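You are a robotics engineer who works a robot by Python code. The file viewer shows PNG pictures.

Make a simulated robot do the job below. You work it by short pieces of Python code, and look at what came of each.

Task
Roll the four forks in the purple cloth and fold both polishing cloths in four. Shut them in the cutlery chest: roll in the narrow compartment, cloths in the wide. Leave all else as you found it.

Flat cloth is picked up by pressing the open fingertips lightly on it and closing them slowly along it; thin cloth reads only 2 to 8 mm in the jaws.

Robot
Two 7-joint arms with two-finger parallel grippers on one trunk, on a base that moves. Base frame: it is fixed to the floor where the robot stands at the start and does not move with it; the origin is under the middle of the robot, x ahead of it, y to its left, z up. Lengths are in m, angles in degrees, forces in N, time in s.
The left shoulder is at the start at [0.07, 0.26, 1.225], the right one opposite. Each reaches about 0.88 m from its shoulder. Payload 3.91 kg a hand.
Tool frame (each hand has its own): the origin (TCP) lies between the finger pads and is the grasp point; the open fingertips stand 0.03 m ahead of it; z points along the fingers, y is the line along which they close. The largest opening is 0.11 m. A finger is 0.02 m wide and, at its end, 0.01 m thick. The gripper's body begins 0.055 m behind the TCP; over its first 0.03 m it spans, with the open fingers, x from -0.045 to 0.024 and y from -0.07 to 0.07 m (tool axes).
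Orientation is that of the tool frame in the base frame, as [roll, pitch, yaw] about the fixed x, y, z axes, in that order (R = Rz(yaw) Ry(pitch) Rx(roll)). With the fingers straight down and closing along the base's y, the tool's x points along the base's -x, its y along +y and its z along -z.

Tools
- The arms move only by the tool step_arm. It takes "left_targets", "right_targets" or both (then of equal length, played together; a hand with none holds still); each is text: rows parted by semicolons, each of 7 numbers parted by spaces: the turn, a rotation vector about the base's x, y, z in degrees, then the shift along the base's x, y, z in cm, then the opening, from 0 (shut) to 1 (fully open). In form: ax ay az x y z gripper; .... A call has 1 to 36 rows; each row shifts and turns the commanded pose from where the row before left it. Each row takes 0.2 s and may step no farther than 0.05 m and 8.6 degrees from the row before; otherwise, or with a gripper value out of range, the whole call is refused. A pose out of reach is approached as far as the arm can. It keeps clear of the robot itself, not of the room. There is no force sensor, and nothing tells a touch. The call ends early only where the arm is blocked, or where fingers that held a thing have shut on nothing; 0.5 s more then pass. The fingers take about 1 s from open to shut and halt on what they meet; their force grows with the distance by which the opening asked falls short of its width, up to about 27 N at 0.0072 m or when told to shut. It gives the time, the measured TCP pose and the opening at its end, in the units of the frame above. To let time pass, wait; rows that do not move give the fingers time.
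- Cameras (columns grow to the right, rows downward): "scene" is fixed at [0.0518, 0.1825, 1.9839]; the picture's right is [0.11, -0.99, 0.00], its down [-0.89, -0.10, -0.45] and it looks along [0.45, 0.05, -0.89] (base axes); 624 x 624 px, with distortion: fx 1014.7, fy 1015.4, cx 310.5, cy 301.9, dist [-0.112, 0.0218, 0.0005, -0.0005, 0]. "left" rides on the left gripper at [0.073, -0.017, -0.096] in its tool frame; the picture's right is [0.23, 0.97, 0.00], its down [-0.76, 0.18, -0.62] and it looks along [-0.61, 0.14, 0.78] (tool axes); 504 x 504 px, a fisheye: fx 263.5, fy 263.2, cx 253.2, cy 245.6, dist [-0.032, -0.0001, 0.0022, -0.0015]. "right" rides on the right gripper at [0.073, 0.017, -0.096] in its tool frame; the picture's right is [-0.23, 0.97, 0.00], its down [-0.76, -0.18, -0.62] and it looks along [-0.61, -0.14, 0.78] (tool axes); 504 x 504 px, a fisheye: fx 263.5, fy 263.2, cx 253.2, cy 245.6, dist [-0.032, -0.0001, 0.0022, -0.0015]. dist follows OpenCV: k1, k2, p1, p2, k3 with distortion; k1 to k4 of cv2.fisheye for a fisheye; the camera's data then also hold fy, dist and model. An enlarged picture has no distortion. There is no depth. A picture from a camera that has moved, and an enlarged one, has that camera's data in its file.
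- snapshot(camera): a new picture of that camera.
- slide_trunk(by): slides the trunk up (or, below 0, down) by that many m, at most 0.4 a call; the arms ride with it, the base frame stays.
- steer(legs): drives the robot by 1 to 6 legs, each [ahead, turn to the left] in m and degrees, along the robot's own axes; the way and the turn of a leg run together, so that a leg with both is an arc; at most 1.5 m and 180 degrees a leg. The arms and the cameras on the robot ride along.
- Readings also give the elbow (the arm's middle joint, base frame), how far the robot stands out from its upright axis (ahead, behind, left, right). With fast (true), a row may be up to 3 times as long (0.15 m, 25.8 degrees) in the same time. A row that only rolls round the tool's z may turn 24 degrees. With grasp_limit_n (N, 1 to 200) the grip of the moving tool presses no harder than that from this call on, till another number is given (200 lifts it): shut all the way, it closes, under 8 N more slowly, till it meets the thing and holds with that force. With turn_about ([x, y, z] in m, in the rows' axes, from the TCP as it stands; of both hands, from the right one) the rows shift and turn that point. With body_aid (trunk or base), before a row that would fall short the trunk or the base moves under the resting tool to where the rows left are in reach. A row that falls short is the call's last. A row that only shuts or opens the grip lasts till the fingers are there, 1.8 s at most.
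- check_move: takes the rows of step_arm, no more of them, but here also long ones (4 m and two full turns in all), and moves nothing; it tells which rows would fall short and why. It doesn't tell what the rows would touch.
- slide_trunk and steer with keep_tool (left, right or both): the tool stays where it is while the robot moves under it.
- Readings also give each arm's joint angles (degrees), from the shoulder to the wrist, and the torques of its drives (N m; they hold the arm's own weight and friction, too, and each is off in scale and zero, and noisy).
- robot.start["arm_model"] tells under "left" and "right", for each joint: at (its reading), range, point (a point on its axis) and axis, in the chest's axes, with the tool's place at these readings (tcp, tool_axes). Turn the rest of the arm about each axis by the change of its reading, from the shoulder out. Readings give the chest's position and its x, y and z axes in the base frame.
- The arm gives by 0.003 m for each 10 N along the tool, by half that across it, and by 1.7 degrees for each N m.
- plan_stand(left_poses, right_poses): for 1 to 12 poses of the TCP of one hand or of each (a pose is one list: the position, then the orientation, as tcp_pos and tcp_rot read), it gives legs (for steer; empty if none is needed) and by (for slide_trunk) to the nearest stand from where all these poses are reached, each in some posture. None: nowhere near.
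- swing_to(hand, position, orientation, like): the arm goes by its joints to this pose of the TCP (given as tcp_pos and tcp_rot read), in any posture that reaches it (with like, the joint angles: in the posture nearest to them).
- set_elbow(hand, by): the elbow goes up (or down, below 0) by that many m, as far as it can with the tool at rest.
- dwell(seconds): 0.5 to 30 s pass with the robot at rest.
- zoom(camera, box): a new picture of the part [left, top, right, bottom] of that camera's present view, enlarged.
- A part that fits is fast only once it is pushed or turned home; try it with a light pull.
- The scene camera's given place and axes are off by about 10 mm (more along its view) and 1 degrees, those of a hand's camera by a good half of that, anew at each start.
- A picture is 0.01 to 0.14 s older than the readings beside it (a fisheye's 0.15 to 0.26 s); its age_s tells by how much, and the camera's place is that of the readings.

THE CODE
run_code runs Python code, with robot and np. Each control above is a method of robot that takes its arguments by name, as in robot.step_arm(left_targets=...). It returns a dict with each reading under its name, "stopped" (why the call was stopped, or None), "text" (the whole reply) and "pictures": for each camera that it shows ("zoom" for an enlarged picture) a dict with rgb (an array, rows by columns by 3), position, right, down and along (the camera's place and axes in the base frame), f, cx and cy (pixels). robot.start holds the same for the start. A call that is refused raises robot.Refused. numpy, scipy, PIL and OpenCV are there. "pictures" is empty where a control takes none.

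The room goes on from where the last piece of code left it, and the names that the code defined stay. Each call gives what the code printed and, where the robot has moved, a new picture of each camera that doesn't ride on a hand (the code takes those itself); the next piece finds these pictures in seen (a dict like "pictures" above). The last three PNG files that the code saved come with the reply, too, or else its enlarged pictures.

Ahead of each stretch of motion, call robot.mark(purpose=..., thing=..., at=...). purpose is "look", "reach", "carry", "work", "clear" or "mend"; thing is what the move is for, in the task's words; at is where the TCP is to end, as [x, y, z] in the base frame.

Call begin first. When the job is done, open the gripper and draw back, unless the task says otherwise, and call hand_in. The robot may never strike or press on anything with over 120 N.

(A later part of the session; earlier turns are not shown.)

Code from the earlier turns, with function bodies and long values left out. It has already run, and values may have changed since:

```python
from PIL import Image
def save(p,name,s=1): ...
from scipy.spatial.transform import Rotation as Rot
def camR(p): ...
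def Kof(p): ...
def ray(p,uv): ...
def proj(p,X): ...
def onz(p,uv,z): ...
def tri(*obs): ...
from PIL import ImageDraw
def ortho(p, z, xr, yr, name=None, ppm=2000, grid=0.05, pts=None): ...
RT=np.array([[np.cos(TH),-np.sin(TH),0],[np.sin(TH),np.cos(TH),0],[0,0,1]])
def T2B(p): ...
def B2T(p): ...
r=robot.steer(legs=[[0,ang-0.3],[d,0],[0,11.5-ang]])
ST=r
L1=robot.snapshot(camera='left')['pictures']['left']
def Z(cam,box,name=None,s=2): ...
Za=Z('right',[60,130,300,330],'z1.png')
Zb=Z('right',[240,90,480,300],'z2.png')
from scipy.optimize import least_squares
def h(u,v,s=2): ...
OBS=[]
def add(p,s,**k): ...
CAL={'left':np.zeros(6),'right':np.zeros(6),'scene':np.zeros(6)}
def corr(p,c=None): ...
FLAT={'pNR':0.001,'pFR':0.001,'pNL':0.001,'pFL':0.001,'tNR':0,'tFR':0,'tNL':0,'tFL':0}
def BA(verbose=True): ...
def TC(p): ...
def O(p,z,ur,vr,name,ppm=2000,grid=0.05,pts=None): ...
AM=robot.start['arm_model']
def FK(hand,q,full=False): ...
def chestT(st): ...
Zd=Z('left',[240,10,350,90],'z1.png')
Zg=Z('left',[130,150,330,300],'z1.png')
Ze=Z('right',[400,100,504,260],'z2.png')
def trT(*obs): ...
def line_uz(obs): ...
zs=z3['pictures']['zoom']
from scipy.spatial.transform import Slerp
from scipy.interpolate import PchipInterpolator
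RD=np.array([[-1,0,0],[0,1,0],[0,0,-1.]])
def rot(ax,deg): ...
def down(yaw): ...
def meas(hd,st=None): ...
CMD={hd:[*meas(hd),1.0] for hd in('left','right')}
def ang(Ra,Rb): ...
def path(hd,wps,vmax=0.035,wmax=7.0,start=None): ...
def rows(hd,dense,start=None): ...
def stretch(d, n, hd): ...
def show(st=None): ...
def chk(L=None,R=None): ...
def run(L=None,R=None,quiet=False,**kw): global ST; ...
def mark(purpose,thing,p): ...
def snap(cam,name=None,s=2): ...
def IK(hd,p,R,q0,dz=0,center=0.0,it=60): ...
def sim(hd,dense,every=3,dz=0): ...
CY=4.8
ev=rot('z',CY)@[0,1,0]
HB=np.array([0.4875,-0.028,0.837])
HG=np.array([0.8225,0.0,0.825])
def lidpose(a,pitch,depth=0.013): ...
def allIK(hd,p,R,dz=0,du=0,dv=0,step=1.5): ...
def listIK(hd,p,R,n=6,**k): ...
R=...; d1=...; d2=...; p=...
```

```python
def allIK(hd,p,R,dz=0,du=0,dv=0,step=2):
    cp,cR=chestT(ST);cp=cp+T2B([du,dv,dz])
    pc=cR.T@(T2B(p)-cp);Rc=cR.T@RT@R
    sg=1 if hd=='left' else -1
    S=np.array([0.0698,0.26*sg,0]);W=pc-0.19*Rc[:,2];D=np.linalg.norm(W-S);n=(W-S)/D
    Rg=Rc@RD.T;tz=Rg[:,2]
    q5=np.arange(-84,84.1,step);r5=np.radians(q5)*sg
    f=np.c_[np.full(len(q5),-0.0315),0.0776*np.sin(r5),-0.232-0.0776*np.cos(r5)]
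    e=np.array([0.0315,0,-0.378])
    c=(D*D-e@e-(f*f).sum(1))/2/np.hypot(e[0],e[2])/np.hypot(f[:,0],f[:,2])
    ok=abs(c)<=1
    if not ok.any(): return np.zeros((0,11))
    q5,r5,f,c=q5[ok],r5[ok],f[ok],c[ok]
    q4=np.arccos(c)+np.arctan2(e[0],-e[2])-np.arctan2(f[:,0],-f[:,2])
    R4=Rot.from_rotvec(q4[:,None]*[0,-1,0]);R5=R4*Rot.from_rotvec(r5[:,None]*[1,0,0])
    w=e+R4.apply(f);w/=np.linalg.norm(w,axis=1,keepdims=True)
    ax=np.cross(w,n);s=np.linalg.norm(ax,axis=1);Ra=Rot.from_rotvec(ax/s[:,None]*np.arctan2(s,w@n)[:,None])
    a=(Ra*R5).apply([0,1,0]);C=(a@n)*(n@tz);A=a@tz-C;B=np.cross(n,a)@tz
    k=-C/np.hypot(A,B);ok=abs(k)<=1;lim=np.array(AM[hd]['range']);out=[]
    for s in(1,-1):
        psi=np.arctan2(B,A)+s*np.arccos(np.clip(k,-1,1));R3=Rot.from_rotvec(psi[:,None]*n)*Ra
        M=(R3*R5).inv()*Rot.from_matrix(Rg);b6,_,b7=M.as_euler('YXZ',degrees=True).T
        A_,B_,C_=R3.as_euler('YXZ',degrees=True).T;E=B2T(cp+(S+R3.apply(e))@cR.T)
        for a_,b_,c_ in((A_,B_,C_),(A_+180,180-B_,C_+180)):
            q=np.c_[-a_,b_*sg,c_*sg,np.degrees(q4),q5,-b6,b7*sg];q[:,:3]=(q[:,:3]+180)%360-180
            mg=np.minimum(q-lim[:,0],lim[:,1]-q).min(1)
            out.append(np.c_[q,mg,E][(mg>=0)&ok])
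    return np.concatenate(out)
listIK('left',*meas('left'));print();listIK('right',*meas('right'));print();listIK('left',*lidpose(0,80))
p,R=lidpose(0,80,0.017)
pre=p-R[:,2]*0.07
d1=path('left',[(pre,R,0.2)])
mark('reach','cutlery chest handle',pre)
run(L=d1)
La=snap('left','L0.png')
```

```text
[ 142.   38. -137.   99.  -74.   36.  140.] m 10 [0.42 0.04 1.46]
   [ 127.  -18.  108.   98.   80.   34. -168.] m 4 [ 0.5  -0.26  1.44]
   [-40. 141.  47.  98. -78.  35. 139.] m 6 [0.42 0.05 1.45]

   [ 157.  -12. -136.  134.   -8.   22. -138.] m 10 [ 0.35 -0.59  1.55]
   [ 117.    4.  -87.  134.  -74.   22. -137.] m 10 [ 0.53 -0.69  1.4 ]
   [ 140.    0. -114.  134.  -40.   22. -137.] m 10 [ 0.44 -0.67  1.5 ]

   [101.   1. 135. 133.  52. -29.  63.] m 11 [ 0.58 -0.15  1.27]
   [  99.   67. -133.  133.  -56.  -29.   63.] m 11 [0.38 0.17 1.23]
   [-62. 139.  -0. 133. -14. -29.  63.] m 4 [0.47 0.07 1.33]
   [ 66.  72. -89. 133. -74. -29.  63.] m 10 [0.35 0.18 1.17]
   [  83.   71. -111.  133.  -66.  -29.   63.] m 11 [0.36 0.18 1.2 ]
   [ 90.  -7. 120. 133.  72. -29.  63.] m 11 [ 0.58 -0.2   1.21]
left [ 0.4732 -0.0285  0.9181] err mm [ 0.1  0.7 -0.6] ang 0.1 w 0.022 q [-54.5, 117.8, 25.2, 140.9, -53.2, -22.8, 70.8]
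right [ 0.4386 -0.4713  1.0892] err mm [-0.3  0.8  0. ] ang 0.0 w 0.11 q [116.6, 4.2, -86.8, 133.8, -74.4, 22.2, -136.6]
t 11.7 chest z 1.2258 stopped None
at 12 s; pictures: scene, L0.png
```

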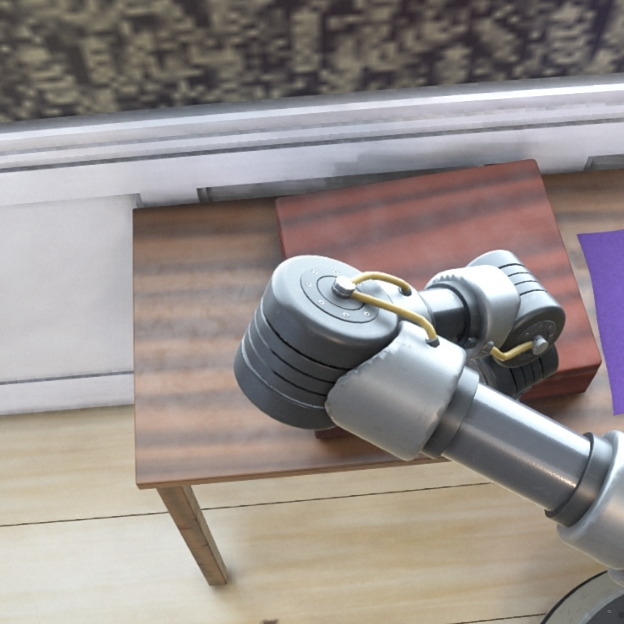

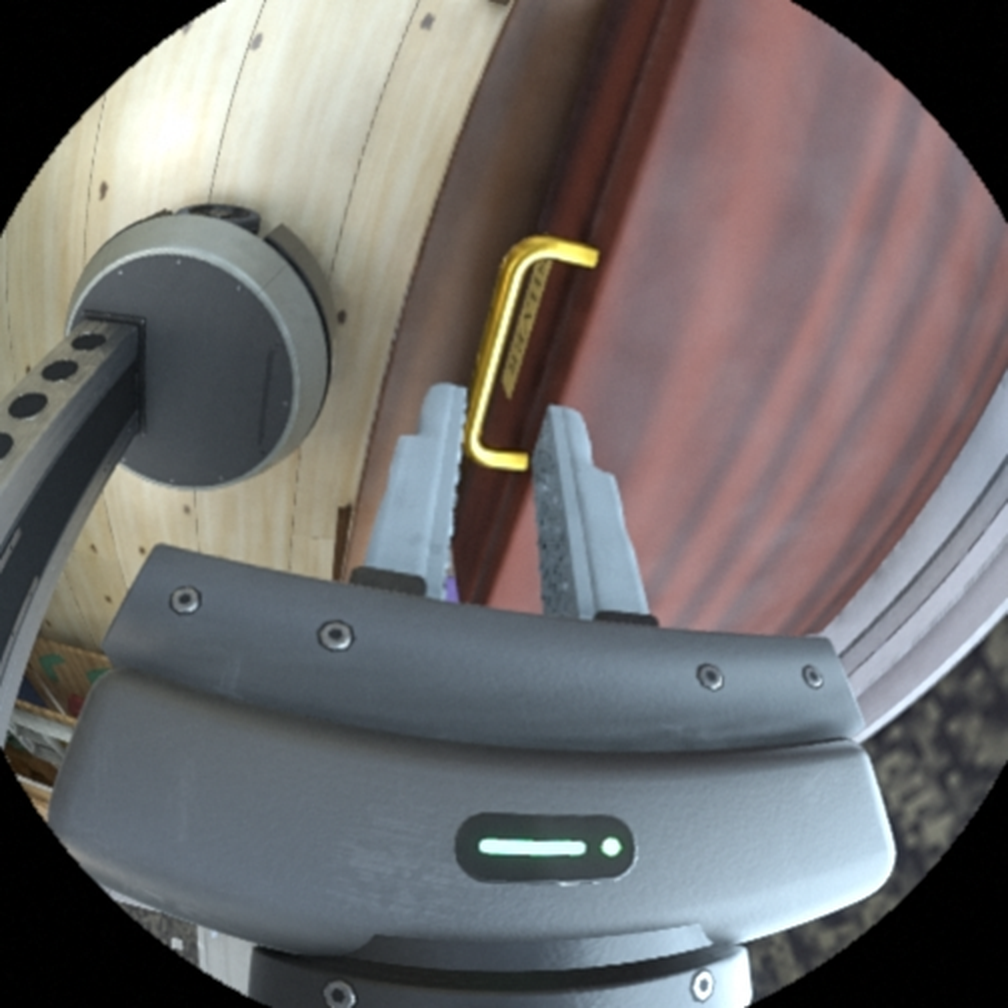

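```python
def mark_img(p,pts,name,s=2,col=(255,0,0)):
    I=Image.fromarray(np.asarray(p['rgb']).astype(np.uint8));I=I.resize((int(I.width*s),int(I.height*s)),Image.LANCZOS);D=ImageDraw.Draw(I)
    for u,v in proj(TC(p),pts):
        x,y=(u+0.5)*s-0.5,(v+0.5)*s-0.5;D.ellipse([x-3,y-3,x+3,y+3],outline=col)
    I.save(name)
def tips(hd,st=None):
    st=st or ST;p,R=meas(hd,st);w=st[hd+'_width']
    return np.array([p+R@[x,s*(w/2+y),0.03] for s in(-1,1) for x in(0.01,-0.01) for y in(0,0.01)])
Zj=Z('left',[190,105,330,255])
mark_img(Zj,np.r_[tips('left'),[HB+ev*t for t in(-.03,0,.03)]],'z1.png')
Zk=Z('right',[300,100,504,300],'z2.png')
```

```text
at 12 s; pictures: z1.png, z2.png
```

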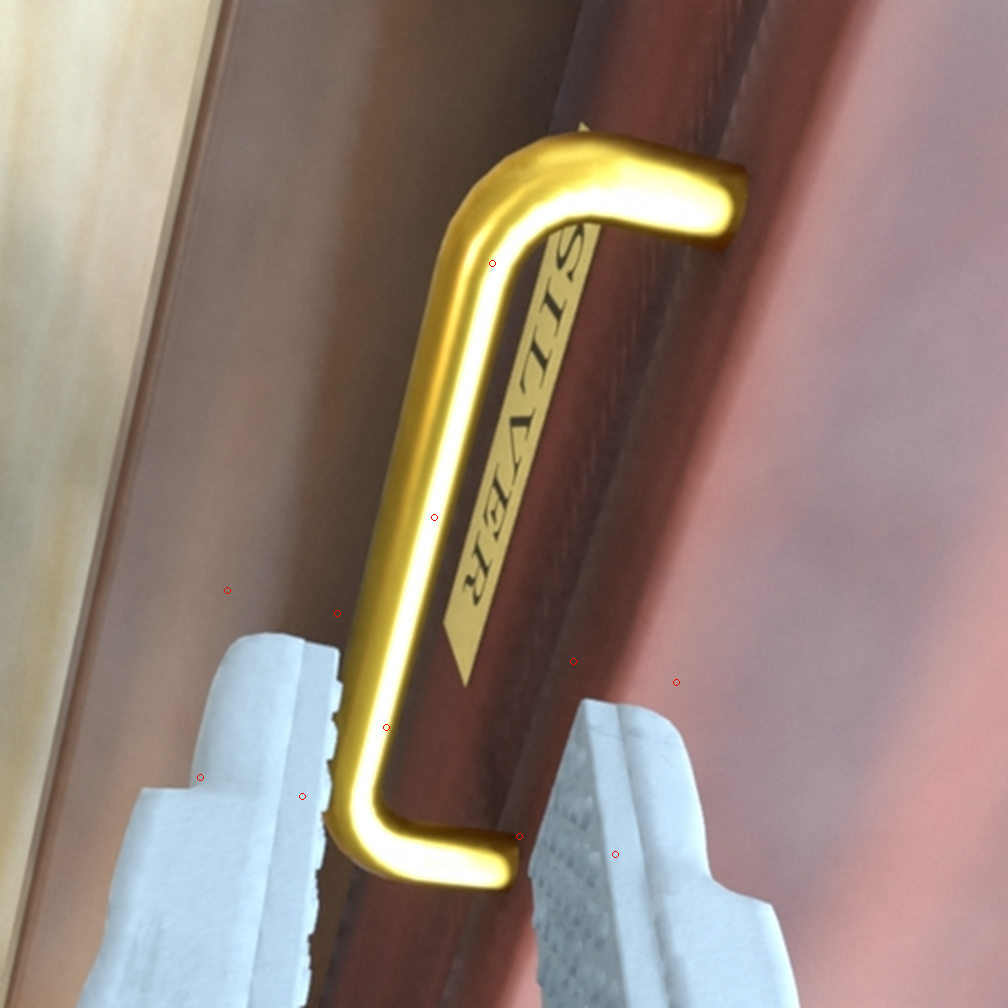

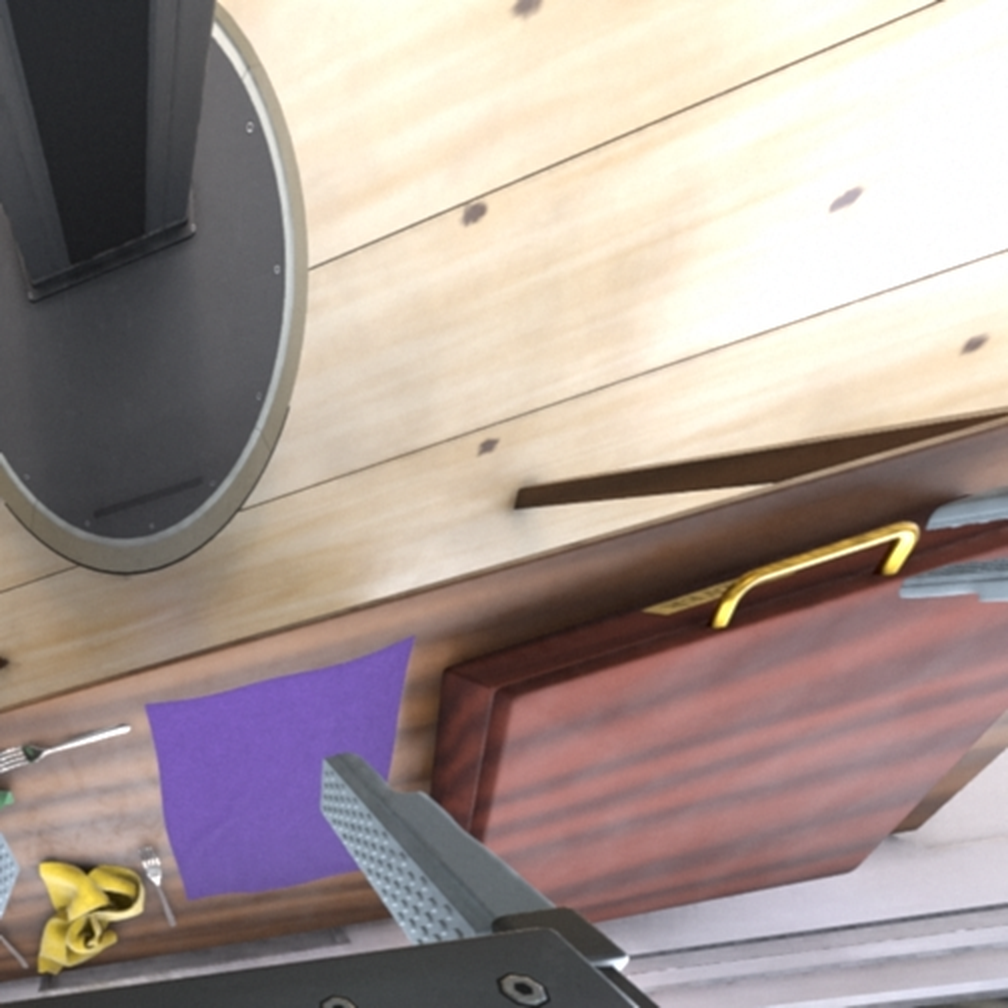

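```python
add(zs,1,lTR=(418,310),lBR=(410,335),lBL=(115,389),hL=(118,307),hR=(461,250))
add(Zj,2,lTR=(465,686),lBR=(444,623),lBL=(582,122),hL=(732,205),hR=(508,860))
add(Ze,2,lTR=(623,685),lBR=(601,680),hR=(687,692),hL=(874,633),pNL=(347,708),pNR=(49,783))
add(Zb,2,lTR=(849,351),lBR=(810,346),hR=(929,360))
TIPO=[]  # (picture, tool pos, tool R (base frame), sx, sy, width, uv)
def toolB(hd,st): return np.array(st[hd+'_tcp_pos']),Rot.from_euler('xyz',st[hd+'_tcp_rot'],degrees=True).as_matrix()
def addtip(p,st,w,lst):
    for sx,sy,uv in lst: TIPO.append((p,*toolB(p['cam'],st),sx,sy,w,h(*uv)))
addtip(Zj,ST,0.022,[(1,-1,(339,648)),(1,1,(583,699)),(-1,1,(529,873))])
addtip(Zg,r,0.11,[(1,-1,(172,308)),(-1,-1,(174,447))])
addtip(L1,r,0.11,[(1,1,(693,437)),(-1,1,(666,485))])
addtip(Za,r,0.11,[(1,-1,(568,491)),(-1,-1,(611,572))])
addtip(Zb,r,0.11,[(1,1,(323,574)),(-1,1,(320,647))])
TIPG=np.array([0.01,0,0.03])
def BA(verbose=True):
    global TIPG
    names=sorted({o[1] for o in OBS}); X0=[]
    for n in names:
        ob=[(corr(p),uv) for p,m,uv in OBS if m==n]
        X0.append(tri(*ob)[0] if len(ob)>1 else onz(ob[0][0],ob[0][1],0.76))
    cams=['left','right','scene']
    x0=np.r_[np.concatenate([CAL[c] for c in cams]),0.758,0.85,TIPG,np.ravel(X0)]
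    dc=[ray(dict(p,right=np.array([1.,0,0]),down=np.array([0,1.,0]),along=np.array([0,0,1.])),uv) for p,n,uv in OBS]
    dt=[ray(dict(t[0],right=np.array([1.,0,0]),down=np.array([0,1.,0]),along=np.array([0,0,1.])),t[-1]) for t in TIPO]
    def on(p):
        U,_,Vt=np.linalg.svd(camR(p));return U@Vt
    Ro=[on(o[0]) for o in OBS];Rt=[on(t[0]) for t in TIPO]
    def res(x,show=False):
        r=[];P=dict(zip(names,x[23:].reshape(-1,3)))
        C={c:(x[6*i:6*i+3],Rot.from_rotvec(x[6*i+3:6*i+6]).as_matrix()) for i,c in enumerate(cams)}
        for (p,n,uv),dd,R in zip(OBS,dc,Ro):
            t,Rc=C[p['cam']];d=P[n]-p['position']-R@t;D=np.linalg.norm(d);e=d-D*(R@Rc@dd)
            r+=list(e/(0.0007+0.0015*D))
            if show and np.linalg.norm(e)>0.0025: print(p['cam'],n,np.round(e*1000,1))
        for (p,tp,tR,sx,sy,w,uv),dd,R in zip(TIPO,dt,Rt):
            t,Rc=C[p['cam']];d=tp+tR@[sx*x[20],sy*(w/2+x[21]),x[22]]-p['position']-R@t;D=np.linalg.norm(d);e=d-D*(R@Rc@dd)
            r+=list(e/0.0004)
            if show and np.linalg.norm(e)>0.0006: print('tip',p['cam'],sx,sy,np.round(e*1000,1))
        r+=list((x[20:23]-[0.01,0,0.03])/[0.001,0.001,0.002])
        for n in names:
            if n in FLAT: r.append((P[n][2]-x[18]-FLAT[n])/0.0007)
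            if n in('cFR','cFL','cBL','cBR'): r.append((P[n][2]-x[19])/0.001)
        for i,c in enumerate(cams):
            s=(0.004,0.007) if c!='scene' else (0.012,0.015)
            r+=list(x[6*i:6*i+3]/s[0])+list(x[6*i+3:6*i+6]/s[1])
        if 'ZT_MEAS' in globals(): r.append((x[18]-ZT_MEAS)/0.0005)
        return np.array(r)
    s=least_squares(res,x0,loss='soft_l1',x_scale=0.01);x=s.x
    for i,c in enumerate(cams): CAL[c]=x[6*i:6*i+6].copy()
    P=dict(zip(names,B2T(x[23:].reshape(-1,3))));TIPG=x[20:23]
    if verbose:
        res(x,True)
        for c in cams: print(c,np.round(CAL[c][:3]*1000,1),np.round(np.degrees(CAL[c][3:]),2))
        cov=np.linalg.pinv(s.jac.T@s.jac);print('zt %.4f +- %.4f zc %.4f'%(x[18],np.sqrt(cov[18,18]),x[19]),'tip',TIPG.round(4))
    return P,x[18],x[19]
P,ZT,ZC=BA()
for n in P: print(n,P[n].round(4))
zh=(P['hL'][2]+P['hR'][2])/2
print(onz(TC(Zj),h(422,517),zh),onz(TC(Zd),h(440,442),zh))
```

```text
left tNL [-4.1 -0.1  1.5]
tip left -1 1 [-0.2  0.9 -0.6]
tip left -1 1 [-0.4  0.7  0.3]
tip right 1 1 [-0.6  0.1 -0.3]
left [ 0.8 -1.1 -3.8] [ 0.24 -0.03  0.57]
right [-5.1 -1.   2.4] [ 0.25 -0.58 -0.11]
scene [ -8.9   8.2 -12.6] [-0.24 -0.73  0.39]
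zt 0.7566 +- 0.0023 zc 0.8484 tip [0.0095 0.0006 0.03  ]
cBL [0.801  0.1763 0.8484]
cBR [ 0.8316 -0.1802  0.8484]
cFL [0.4969 0.1523 0.8483]
cFR [ 0.5264 -0.2035  0.8486]
f1 [ 0.8006 -0.5213  0.7592]
f2 [ 0.8357 -0.7721  0.7602]
f3 [ 0.5033 -0.5061  0.7584]
g1 [ 0.5537 -0.6624  0.758 ]
hL [0.505  0.0187 0.841 ]
hR [ 0.5107 -0.0705  0.8402]
lBL [0.5235 0.0062 0.7236]
lBR [ 0.5116 -0.066   0.7779]
lTR [ 0.5119 -0.0667  0.7976]
pFL [ 0.7617 -0.244   0.7576]
pFR [ 0.7575 -0.4923  0.7577]
pNL [ 0.4892 -0.235   0.7575]
pNR [ 0.4856 -0.4856  0.7577]
tFL [0.8626 0.3838 0.7567]
tFR [ 0.8642 -0.9132  0.7566]
tNL [0.4584 0.3822 0.7565]
tNR [ 0.4571 -0.9156  0.7566]
[ 0.48331111 -0.02334897  0.84059473] [ 0.48472545 -0.0297822   0.84059473]
at 12 s; pictures: none, as the robot has not moved
```

```python
HB=np.array([0.4838,-0.028,0.8405]);HG=np.array([0.821,0.0003,0.829])
p,R=lidpose(0,88,0.015)
d1=path('left',[(p-R[:,2]*0.03,R,0.16,3),(p,R,0.16,3)])
aa=90*(0.5-0.5*np.cos(np.linspace(0,np.pi,23)))[1:]
d2=[(*lidpose(a,88-23*a/90,0.015),0.0) for a in aa]
chk(L=d1+d2)
mark('reach','cutlery chest handle',p)
run(L=d1,quiet=True)
run(L=[(p,R,0.0)],grasp_limit_n=20)
La=snap('left','L0.png')
```

```text
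every row is in reach
left [ 0.4834 -0.0273  0.8556] err mm [0.1 0.7 0.1] ang 0.5 w 0.0088 q [-65.1, 126.7, 20.3, 129.0, -39.9, -17.4, 65.7]
right [ 0.4388 -0.4717  1.0892] err mm [-0.1  0.3  0. ] ang 0.0 w 0.11 q [116.6, 4.2, -86.8, 133.8, -74.4, 22.3, -136.6]
t 14.3 chest z 1.2252 stopped None
at 14 s; pictures: scene, L0.png
```

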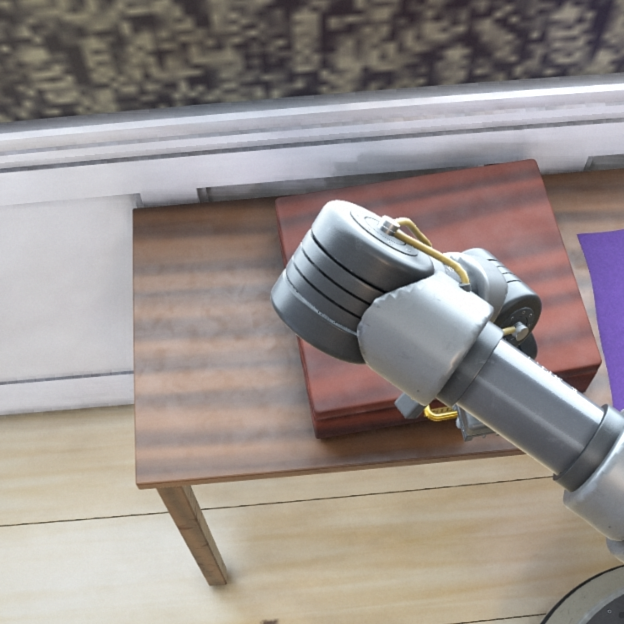

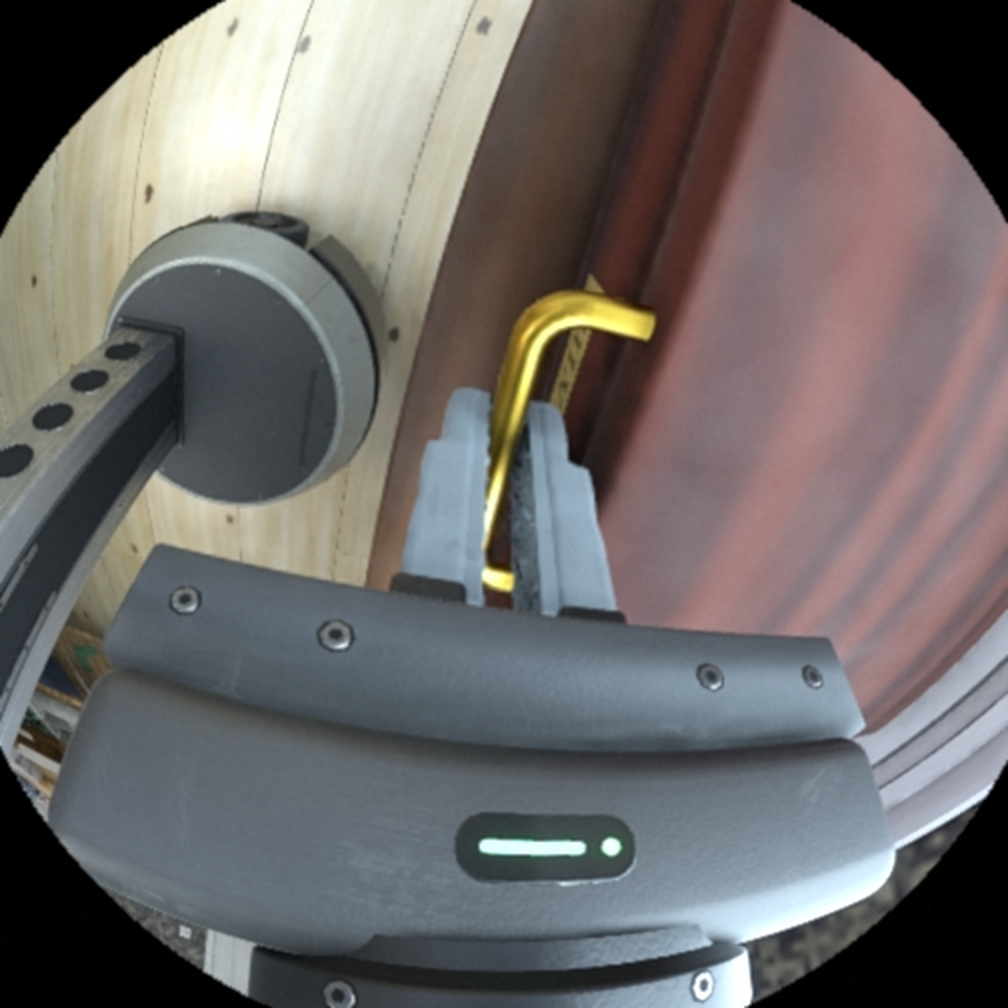

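```python
mark('work','cutlery chest lid',d2[-1][0])
print(aa.round(0))
run(L=d2[:13])
Lb=snap('left','L0.png');Rb=snap('right','R0.png')
```

```text
[ 0.  2.  4.  7. 11. 16. 21. 26. 32. 39. 45. 51. 58. 64. 69. 74. 79. 83. 86. 88. 90. 90.]
left [ 0.6458 -0.0136  1.1361] err mm [-0.2  0.7  0.6] ang 0.4 w 0.0088 q [-27.8, 136.6, 24.0, 112.5, -52.3, 17.4, 62.2]
right [ 0.4382 -0.4714  1.0894] err mm [-0.7  0.6  0.2] ang 0.0 w 0.11 q [116.6, 4.2, -86.8, 133.8, -74.4, 22.3, -136.6]
t 17.6 chest z 1.2252 stopped None
at 18 s; pictures: scene, L0.png, R0.png
```

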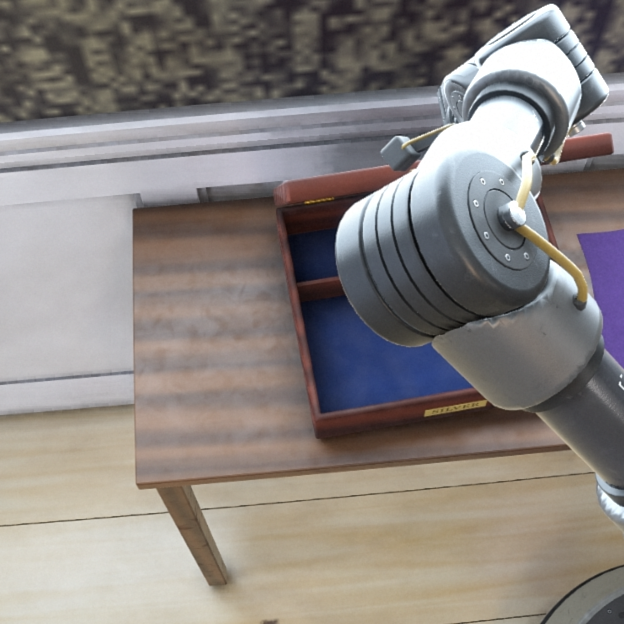

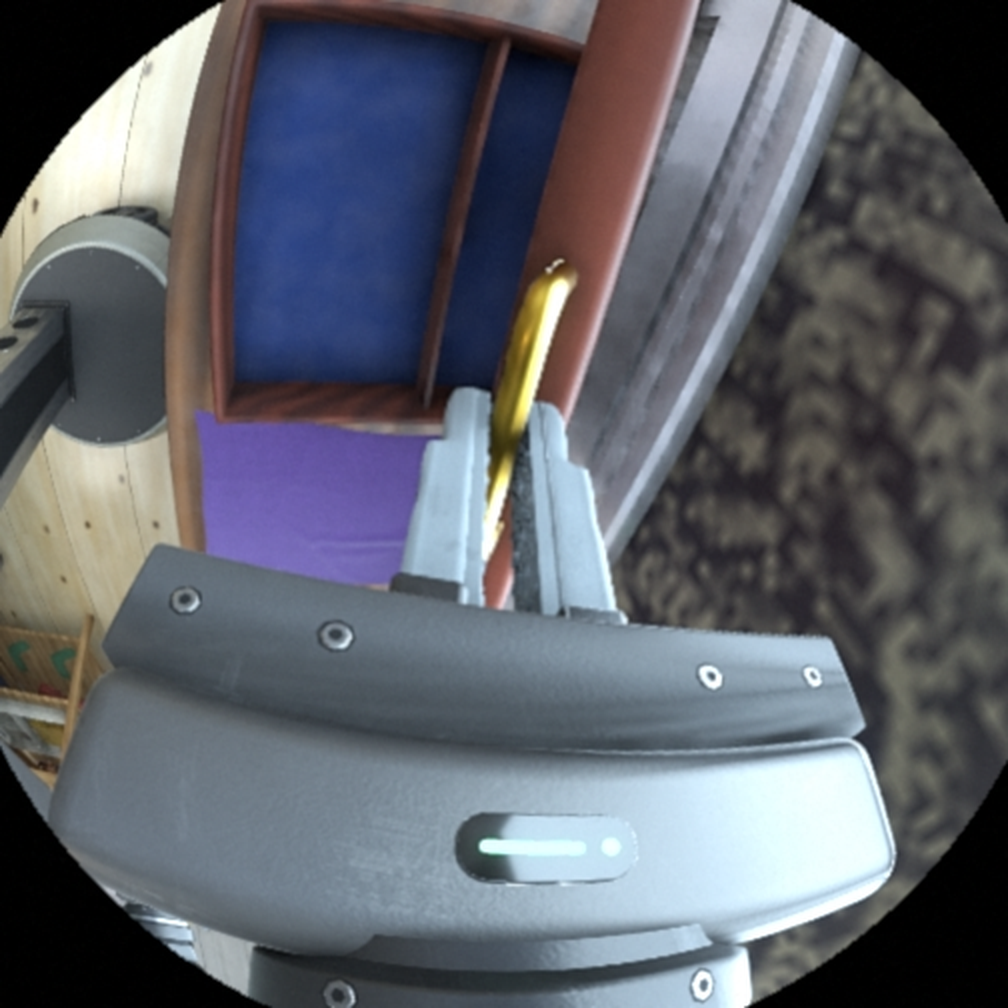

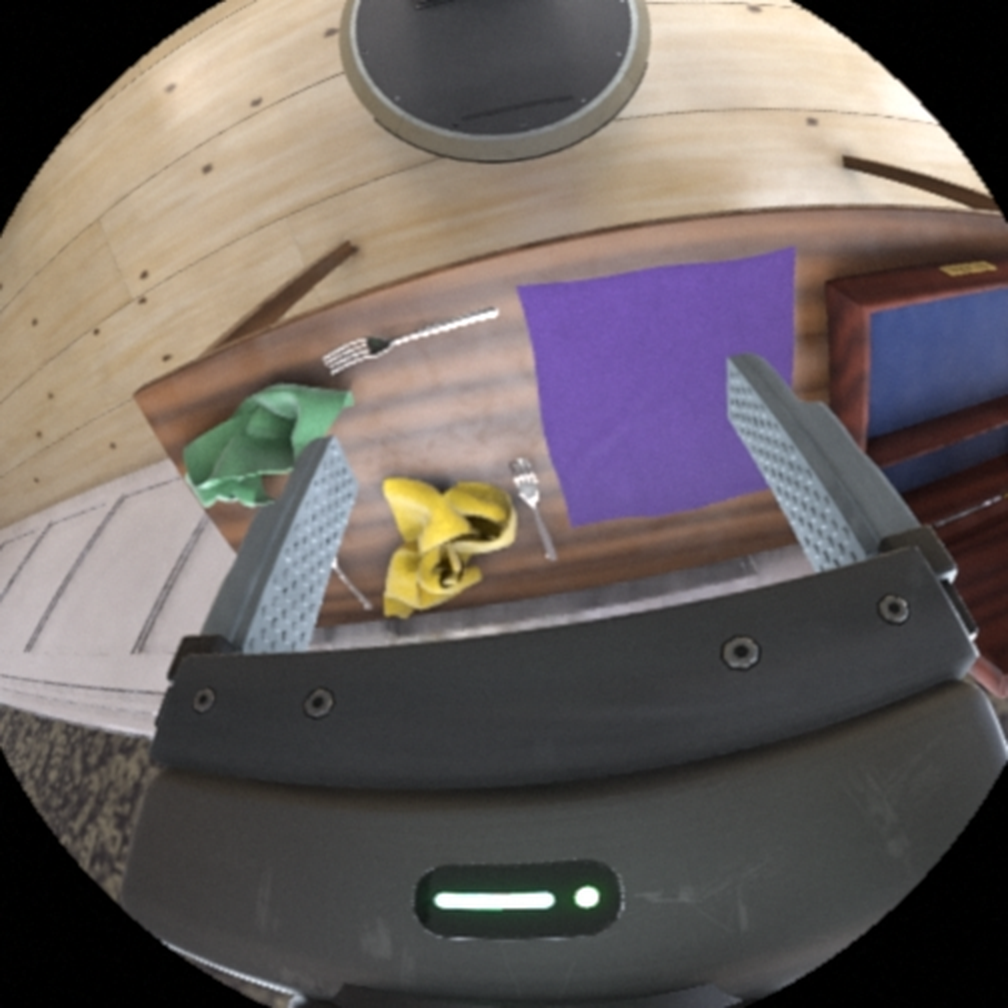

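```python
d2=[(*lidpose(a,88-23*a/90,0.015),0.0) for a in (61,66,72,77,82,86,89,91,92)]
mark('work','cutlery chest lid',d2[-1][0])
run(L=d2)
print(ST['left_joint torques'])
Lb=snap('left','L0.png');Rb=snap('right','R0.png')
```

```text
left [0.8385 0.0027 1.1797] err mm [ 0.7  1.  -0.6] ang 0.5 w 0.0088 q [-53.5, 146.9, 45.7, 62.2, -60.8, 23.5, 37.1]
right [ 0.4391 -0.4713  1.0891] err mm [ 0.2  0.8 -0.1] ang 0.1 w 0.11 q [116.6, 4.2, -86.8, 133.8, -74.4, 22.3, -136.6]
t 20.0 chest z 1.2256 stopped None
[25.58, 6.86, 6.28, -4.17, 0.86, -0.23, 0.24]
at 20 s; pictures: scene, L0.png, R0.png
```

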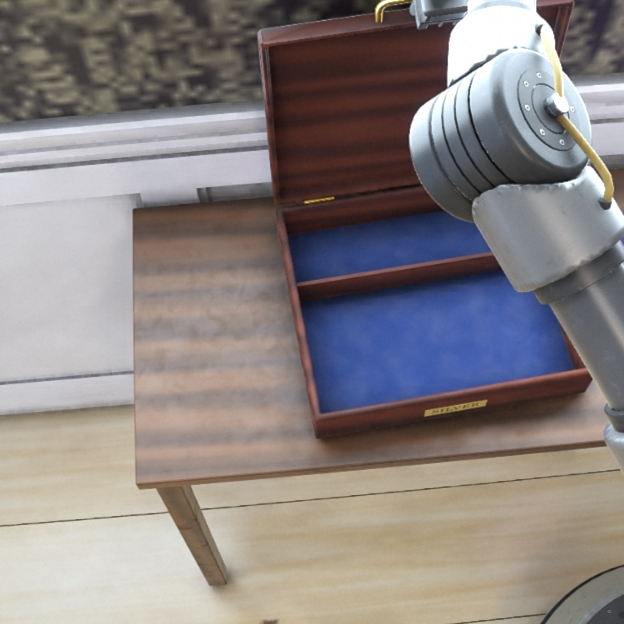

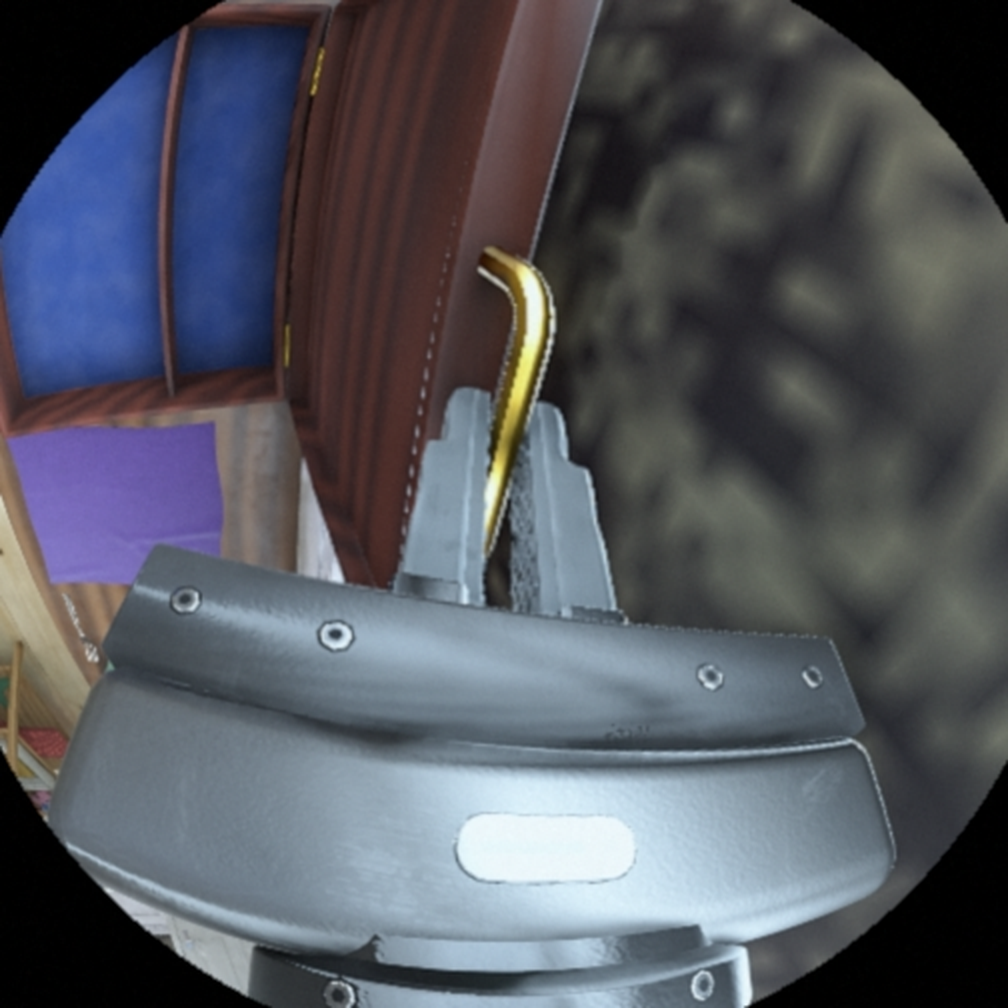

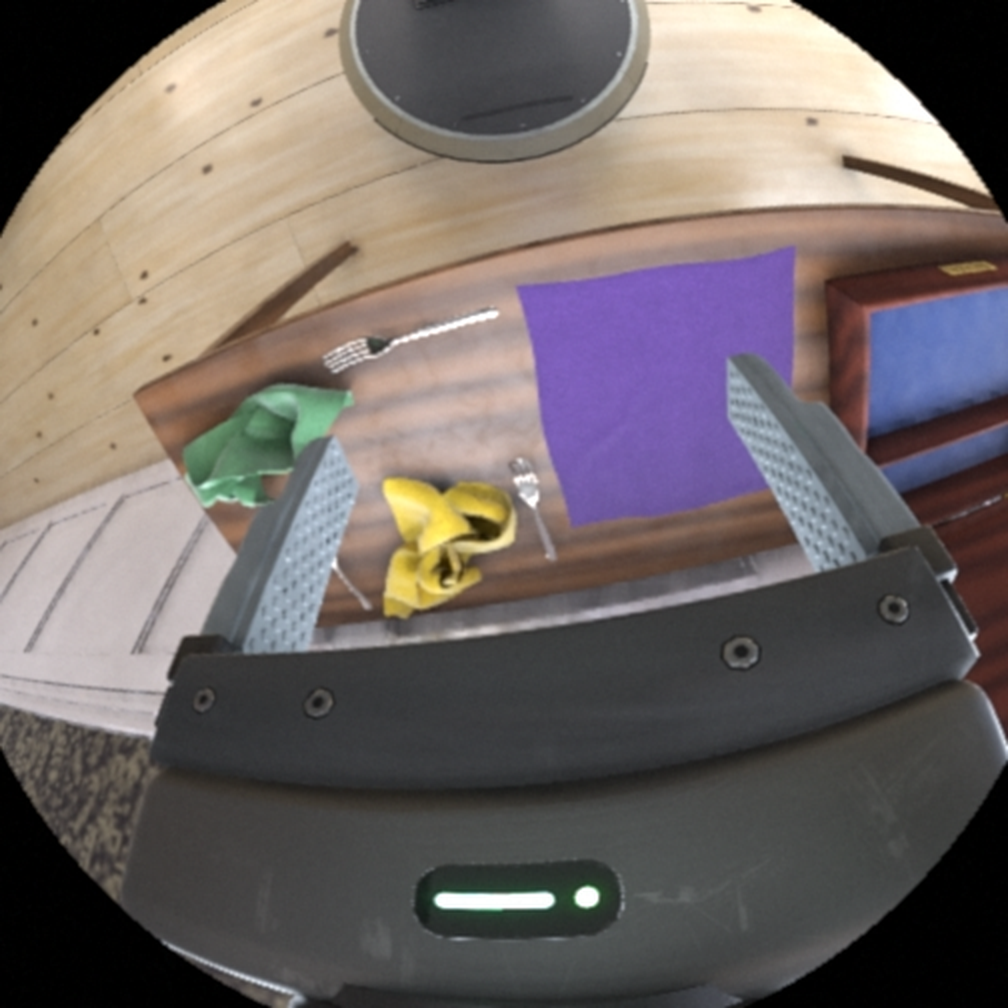

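```python
mark('clear','cutlery chest lid',CMD['left'][0])
run(L=[(CMD['left'][0],CMD['left'][1],0.24)])
Lc=snap('left','L0.png')
Zl=Z('left',[0,0,250,300],'z1.png')
```

```text
left [0.8378 0.0019 1.1801] err mm [ 0.   0.2 -0.2] ang 0.4 w 0.0267 q [-53.3, 146.4, 45.9, 63.2, -60.5, 22.7, 37.6]
right [ 0.4388 -0.4719  1.0892] err mm [-0.1  0.2  0. ] ang 0.1 w 0.11 q [116.6, 4.2, -86.8, 133.8, -74.4, 22.3, -136.6]
t 21.1 chest z 1.2256 stopped None
at 21 s; pictures: scene, L0.png, z1.png
```

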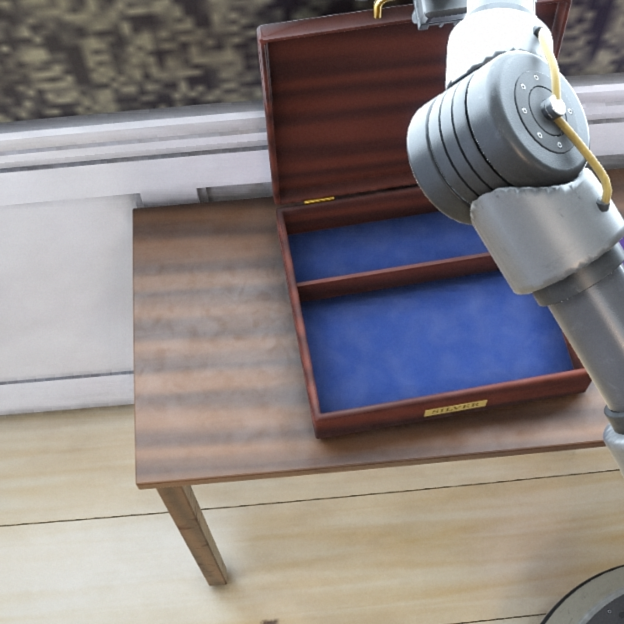

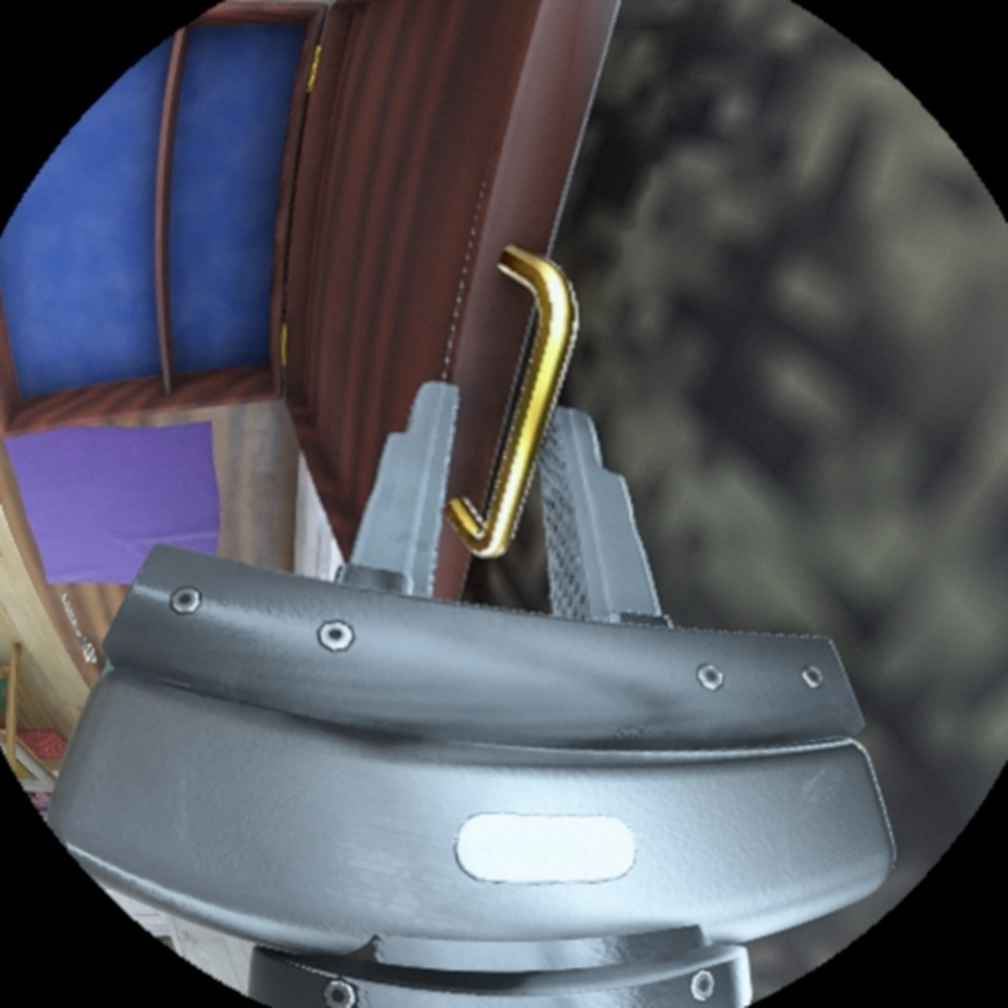

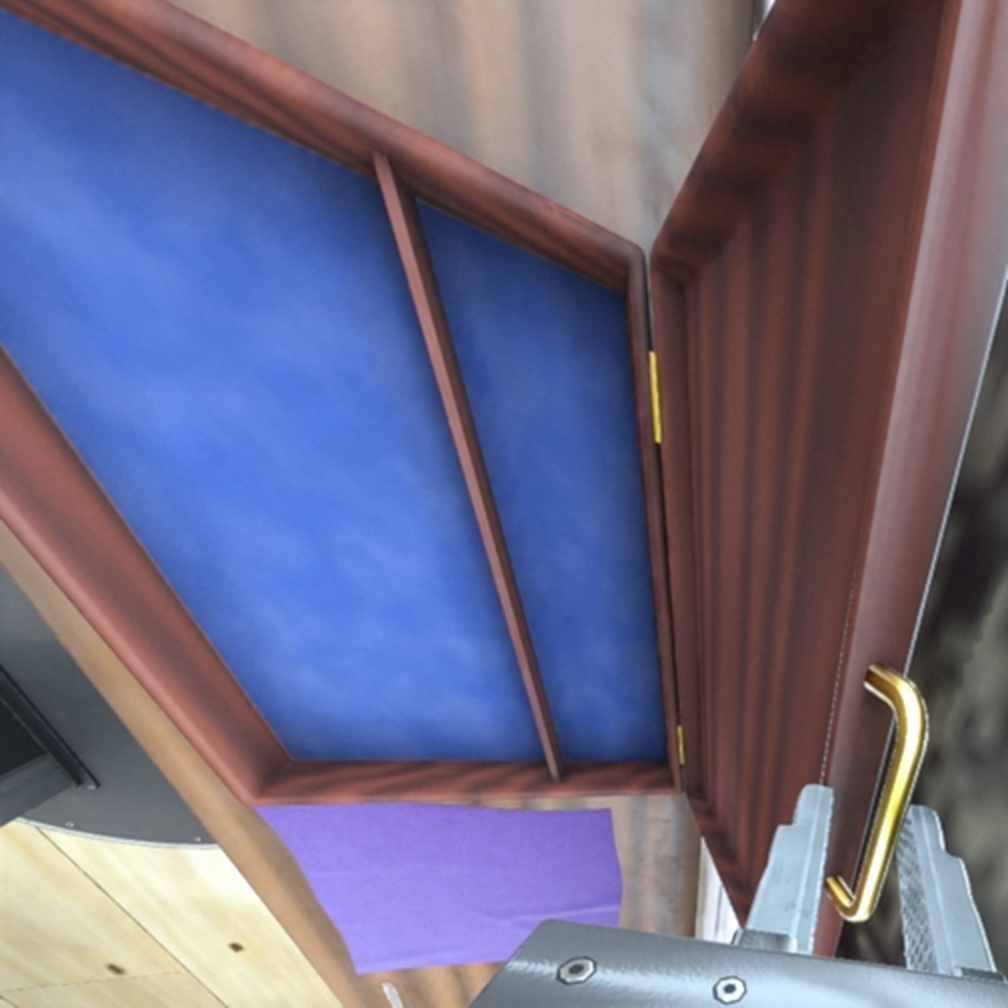

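```python
def flipR(yaw,t): return rot('v',-t)@down(yaw)   # t>0: hand leans toward the robot
for hd,v in(('left',-0.31),('right',-0.42)):
  for yaw in(-90,90):
    for u,t in((0.76,0),(0.69,-25),(0.67,20),(0.65,65),(0.56,-40),(0.54,65)):
        R=flipR(yaw,t);p=np.array([u,v,0.785])-R[:,2]*0.015
        print(hd,yaw,u,t);listIK(hd,p,R,n=3)
```

```text
left -90 0.76 0
   [  84.    1. -123.   48.  -60.   16.   55.] m 24 [ 0.57 -0.19  1.17]
   [  43.   -9.  -21.   55.   46. -101. -112.] m 14 [ 0.47 -0.25  0.97]
   [ 49.  -6.   2.  43. -68. -96. -17.] m 16 [ 0.5  -0.22  1.  ]
left -90 0.69 -25
   [  57.  -15.  -24.   18.   68. -114. -137.] m 1 [ 0.52 -0.28  1.05]
   [  57.   -8.   22.   18.  -68. -114.  -17.] m 1 [ 0.53 -0.22  1.04]
left -90 0.67 20
   [  85.   14. -121.   97.  -56.  -28.   82.] m 26 [ 0.57 -0.11  1.18]
   [  25.    7.  -47.   97.   56. -100.  -98.] m 15 [ 0.38 -0.15  0.89]
   [  19.   -9.   -2.   96.  -60. -101.  -27.] m 14 [ 0.35 -0.23  0.88]
left -90 0.65 65
   [  2.   9. -48. 104.  52. -37. -93.] m 32 [ 0.24 -0.13  0.85]
   [  65.   13. -119.  103.  -68.  -97.   97.] m 16 [ 0.53 -0.12  1.05]
   [  72.   12. -134.  106.  -30.  -94.   74.] m 13 [ 0.55 -0.12  1.09]
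left -90 0.56 -40
   [  83.    1. -131.   64.  -68.   47.   61.] m 16 [ 0.57 -0.19  1.16]
   [ 86. -23. 146.  63.  70.  46. 149.] m 0 [ 0.55 -0.31  1.17]
left -90 0.54 65
   [ -15.    7.  -49.  117.   56.  -27. -104.] m 27 [ 0.13 -0.14  0.85]
   [  67.    8. -144.  118.  -10. -113.   64.] m 2 [ 0.54 -0.14  1.06]
   [ -26.   -8.  -26.  118.   30.  -23. -111.] m 15 [ 0.06 -0.23  0.88]
left 90 0.76 0
   [  84.    1. -123.   48.  -60.   16. -125.] m 24 [ 0.57 -0.19  1.17]
   [ 47.  -7.   4.  47. -62. -99. 156.] m 16 [ 0.5  -0.22  0.99]
   [  45.  -10.  -22.   51.   54. -100.   61.] m 13 [ 0.48 -0.25  0.98]
left 90 0.69 -25
   [  57.  -15.  -24.   18.   68. -114.   43.] m 1 [ 0.52 -0.28  1.05]
   [  57.   -8.   22.   18.  -68. -114.  163.] m 1 [ 0.53 -0.22  1.04]
left 90 0.67 20
   [  85.   14. -121.   97.  -56.  -28.  -98.] m 26 [ 0.57 -0.11  1.18]
   [  18.   -8.   -3.   97.  -56. -100.  150.] m 15 [ 0.35 -0.22  0.88]
   [  27.    8.  -50.   96.   64. -101.   77.] m 14 [ 0.39 -0.15  0.9 ]
left 90 0.65 65
   [  2.   9. -48. 104.  52. -37.  87.] m 32 [ 0.24 -0.13  0.85]
   [  71.   12. -132.  106.  -36.  -94. -102.] m 15 [ 0.55 -0.12  1.09]
   [  64.   13. -118.  102.  -70.  -97.  -82.] m 14 [ 0.53 -0.12  1.05]
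left 90 0.56 -40
   [  83.    1. -131.   64.  -68.   47. -119.] m 16 [ 0.57 -0.19  1.16]
   [ 86. -23. 146.  63.  70.  46. -31.] m 0 [ 0.55 -0.31  1.17]
left 90 0.54 65
   [-15.   7. -49. 117.  56. -27.  76.] m 27 [ 0.13 -0.14  0.85]
   [  67.    8. -144.  118.  -10. -113. -116.] m 2 [ 0.54 -0.14  1.06]
   [-26.  -8. -26. 118.  30. -23.  69.] m 15 [ 0.06 -0.23  0.88]
right -90 0.76 0
   [ 59. -18. -18.  21. -38. -79. 151.] m 5 [ 0.51 -0.57  1.07]
   [ 50. -21. -17.  36.   4. -89. 112.] m 2 [ 0.48 -0.55  1.02]
right -90 0.69 -25
  none
right -90 0.67 20
   [  78.   -4. -109.   77.  -66.  -27. -100.] m 18 [ 0.55 -0.64  1.14]
   [ 27.  -8. -35.  84. -26. -95. 151.] m 15 [ 0.38 -0.62  0.91]
   [ 32. -10. -57.  77.  66. -95.  80.] m 13 [ 0.4  -0.6   0.92]
right -90 0.65 65
   [  65.   -0. -124.   93.  -14.  -92. -132.] m 23 [ 0.52 -0.67  1.05]
   [ 15.  -4. -70.  86.  68. -39.  91.] m 16 [ 0.3  -0.64  0.87]
   [  61.   -5. -114.   86.  -68.  -92.  -89.] m 16 [ 0.51 -0.63  1.04]
right -90 0.56 -40
  none
right -90 0.54 65
   [ -6.  -7. -64. 100.  68. -23.  73.] m 16 [ 0.17 -0.62  0.85]
   [  63.   -7. -138.  105.    8. -110. -140.] m 5 [ 0.51 -0.63  1.04]
   [  50.    1. -111.  103.  -44. -112. -117.] m 3 [ 0.47 -0.67  0.97]
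right 90 0.76 0
   [ 59. -18. -18.  21. -38. -79. -29.] m 5 [ 0.51 -0.57  1.07]
   [ 50. -21. -17.  36.   4. -89. -68.] m 2 [ 0.48 -0.55  1.02]
right 90 0.69 -25
  none
right 90 0.67 20
   [  78.   -4. -109.   77.  -66.  -27.   80.] m 18 [ 0.55 -0.64  1.14]
   [ 30.  -8. -54.  81.  48. -95. -85.] m 15 [ 0.39 -0.61  0.91]
   [ 28. -10. -30.  82. -46. -95. -14.] m 13 [ 0.39 -0.61  0.91]
right 90 0.65 65
   [  65.   -0. -124.   93.  -14.  -92.   48.] m 23 [ 0.52 -0.67  1.05]
   [  8.  -8. -58.  87.  60. -32. -96.] m 15 [ 0.26 -0.61  0.86]
   [  61.   -5. -114.   86.  -68.  -92.   91.] m 16 [ 0.51 -0.63  1.04]
right 90 0.56 -40
  none
right 90 0.54 65
   [  -6.   -7.  -64.  100.   68.  -23. -107.] m 16 [ 0.17 -0.62  0.85]
   [  59.   -3. -129.  105.  -10. -110.   48.] m 5 [ 0.5  -0.65  1.02]
   [ -18.  -15.  -46.  102.   48.  -15. -115.] m 8 [ 0.1  -0.56  0.88]
at 21 s; pictures: none, as the robot has not moved
```

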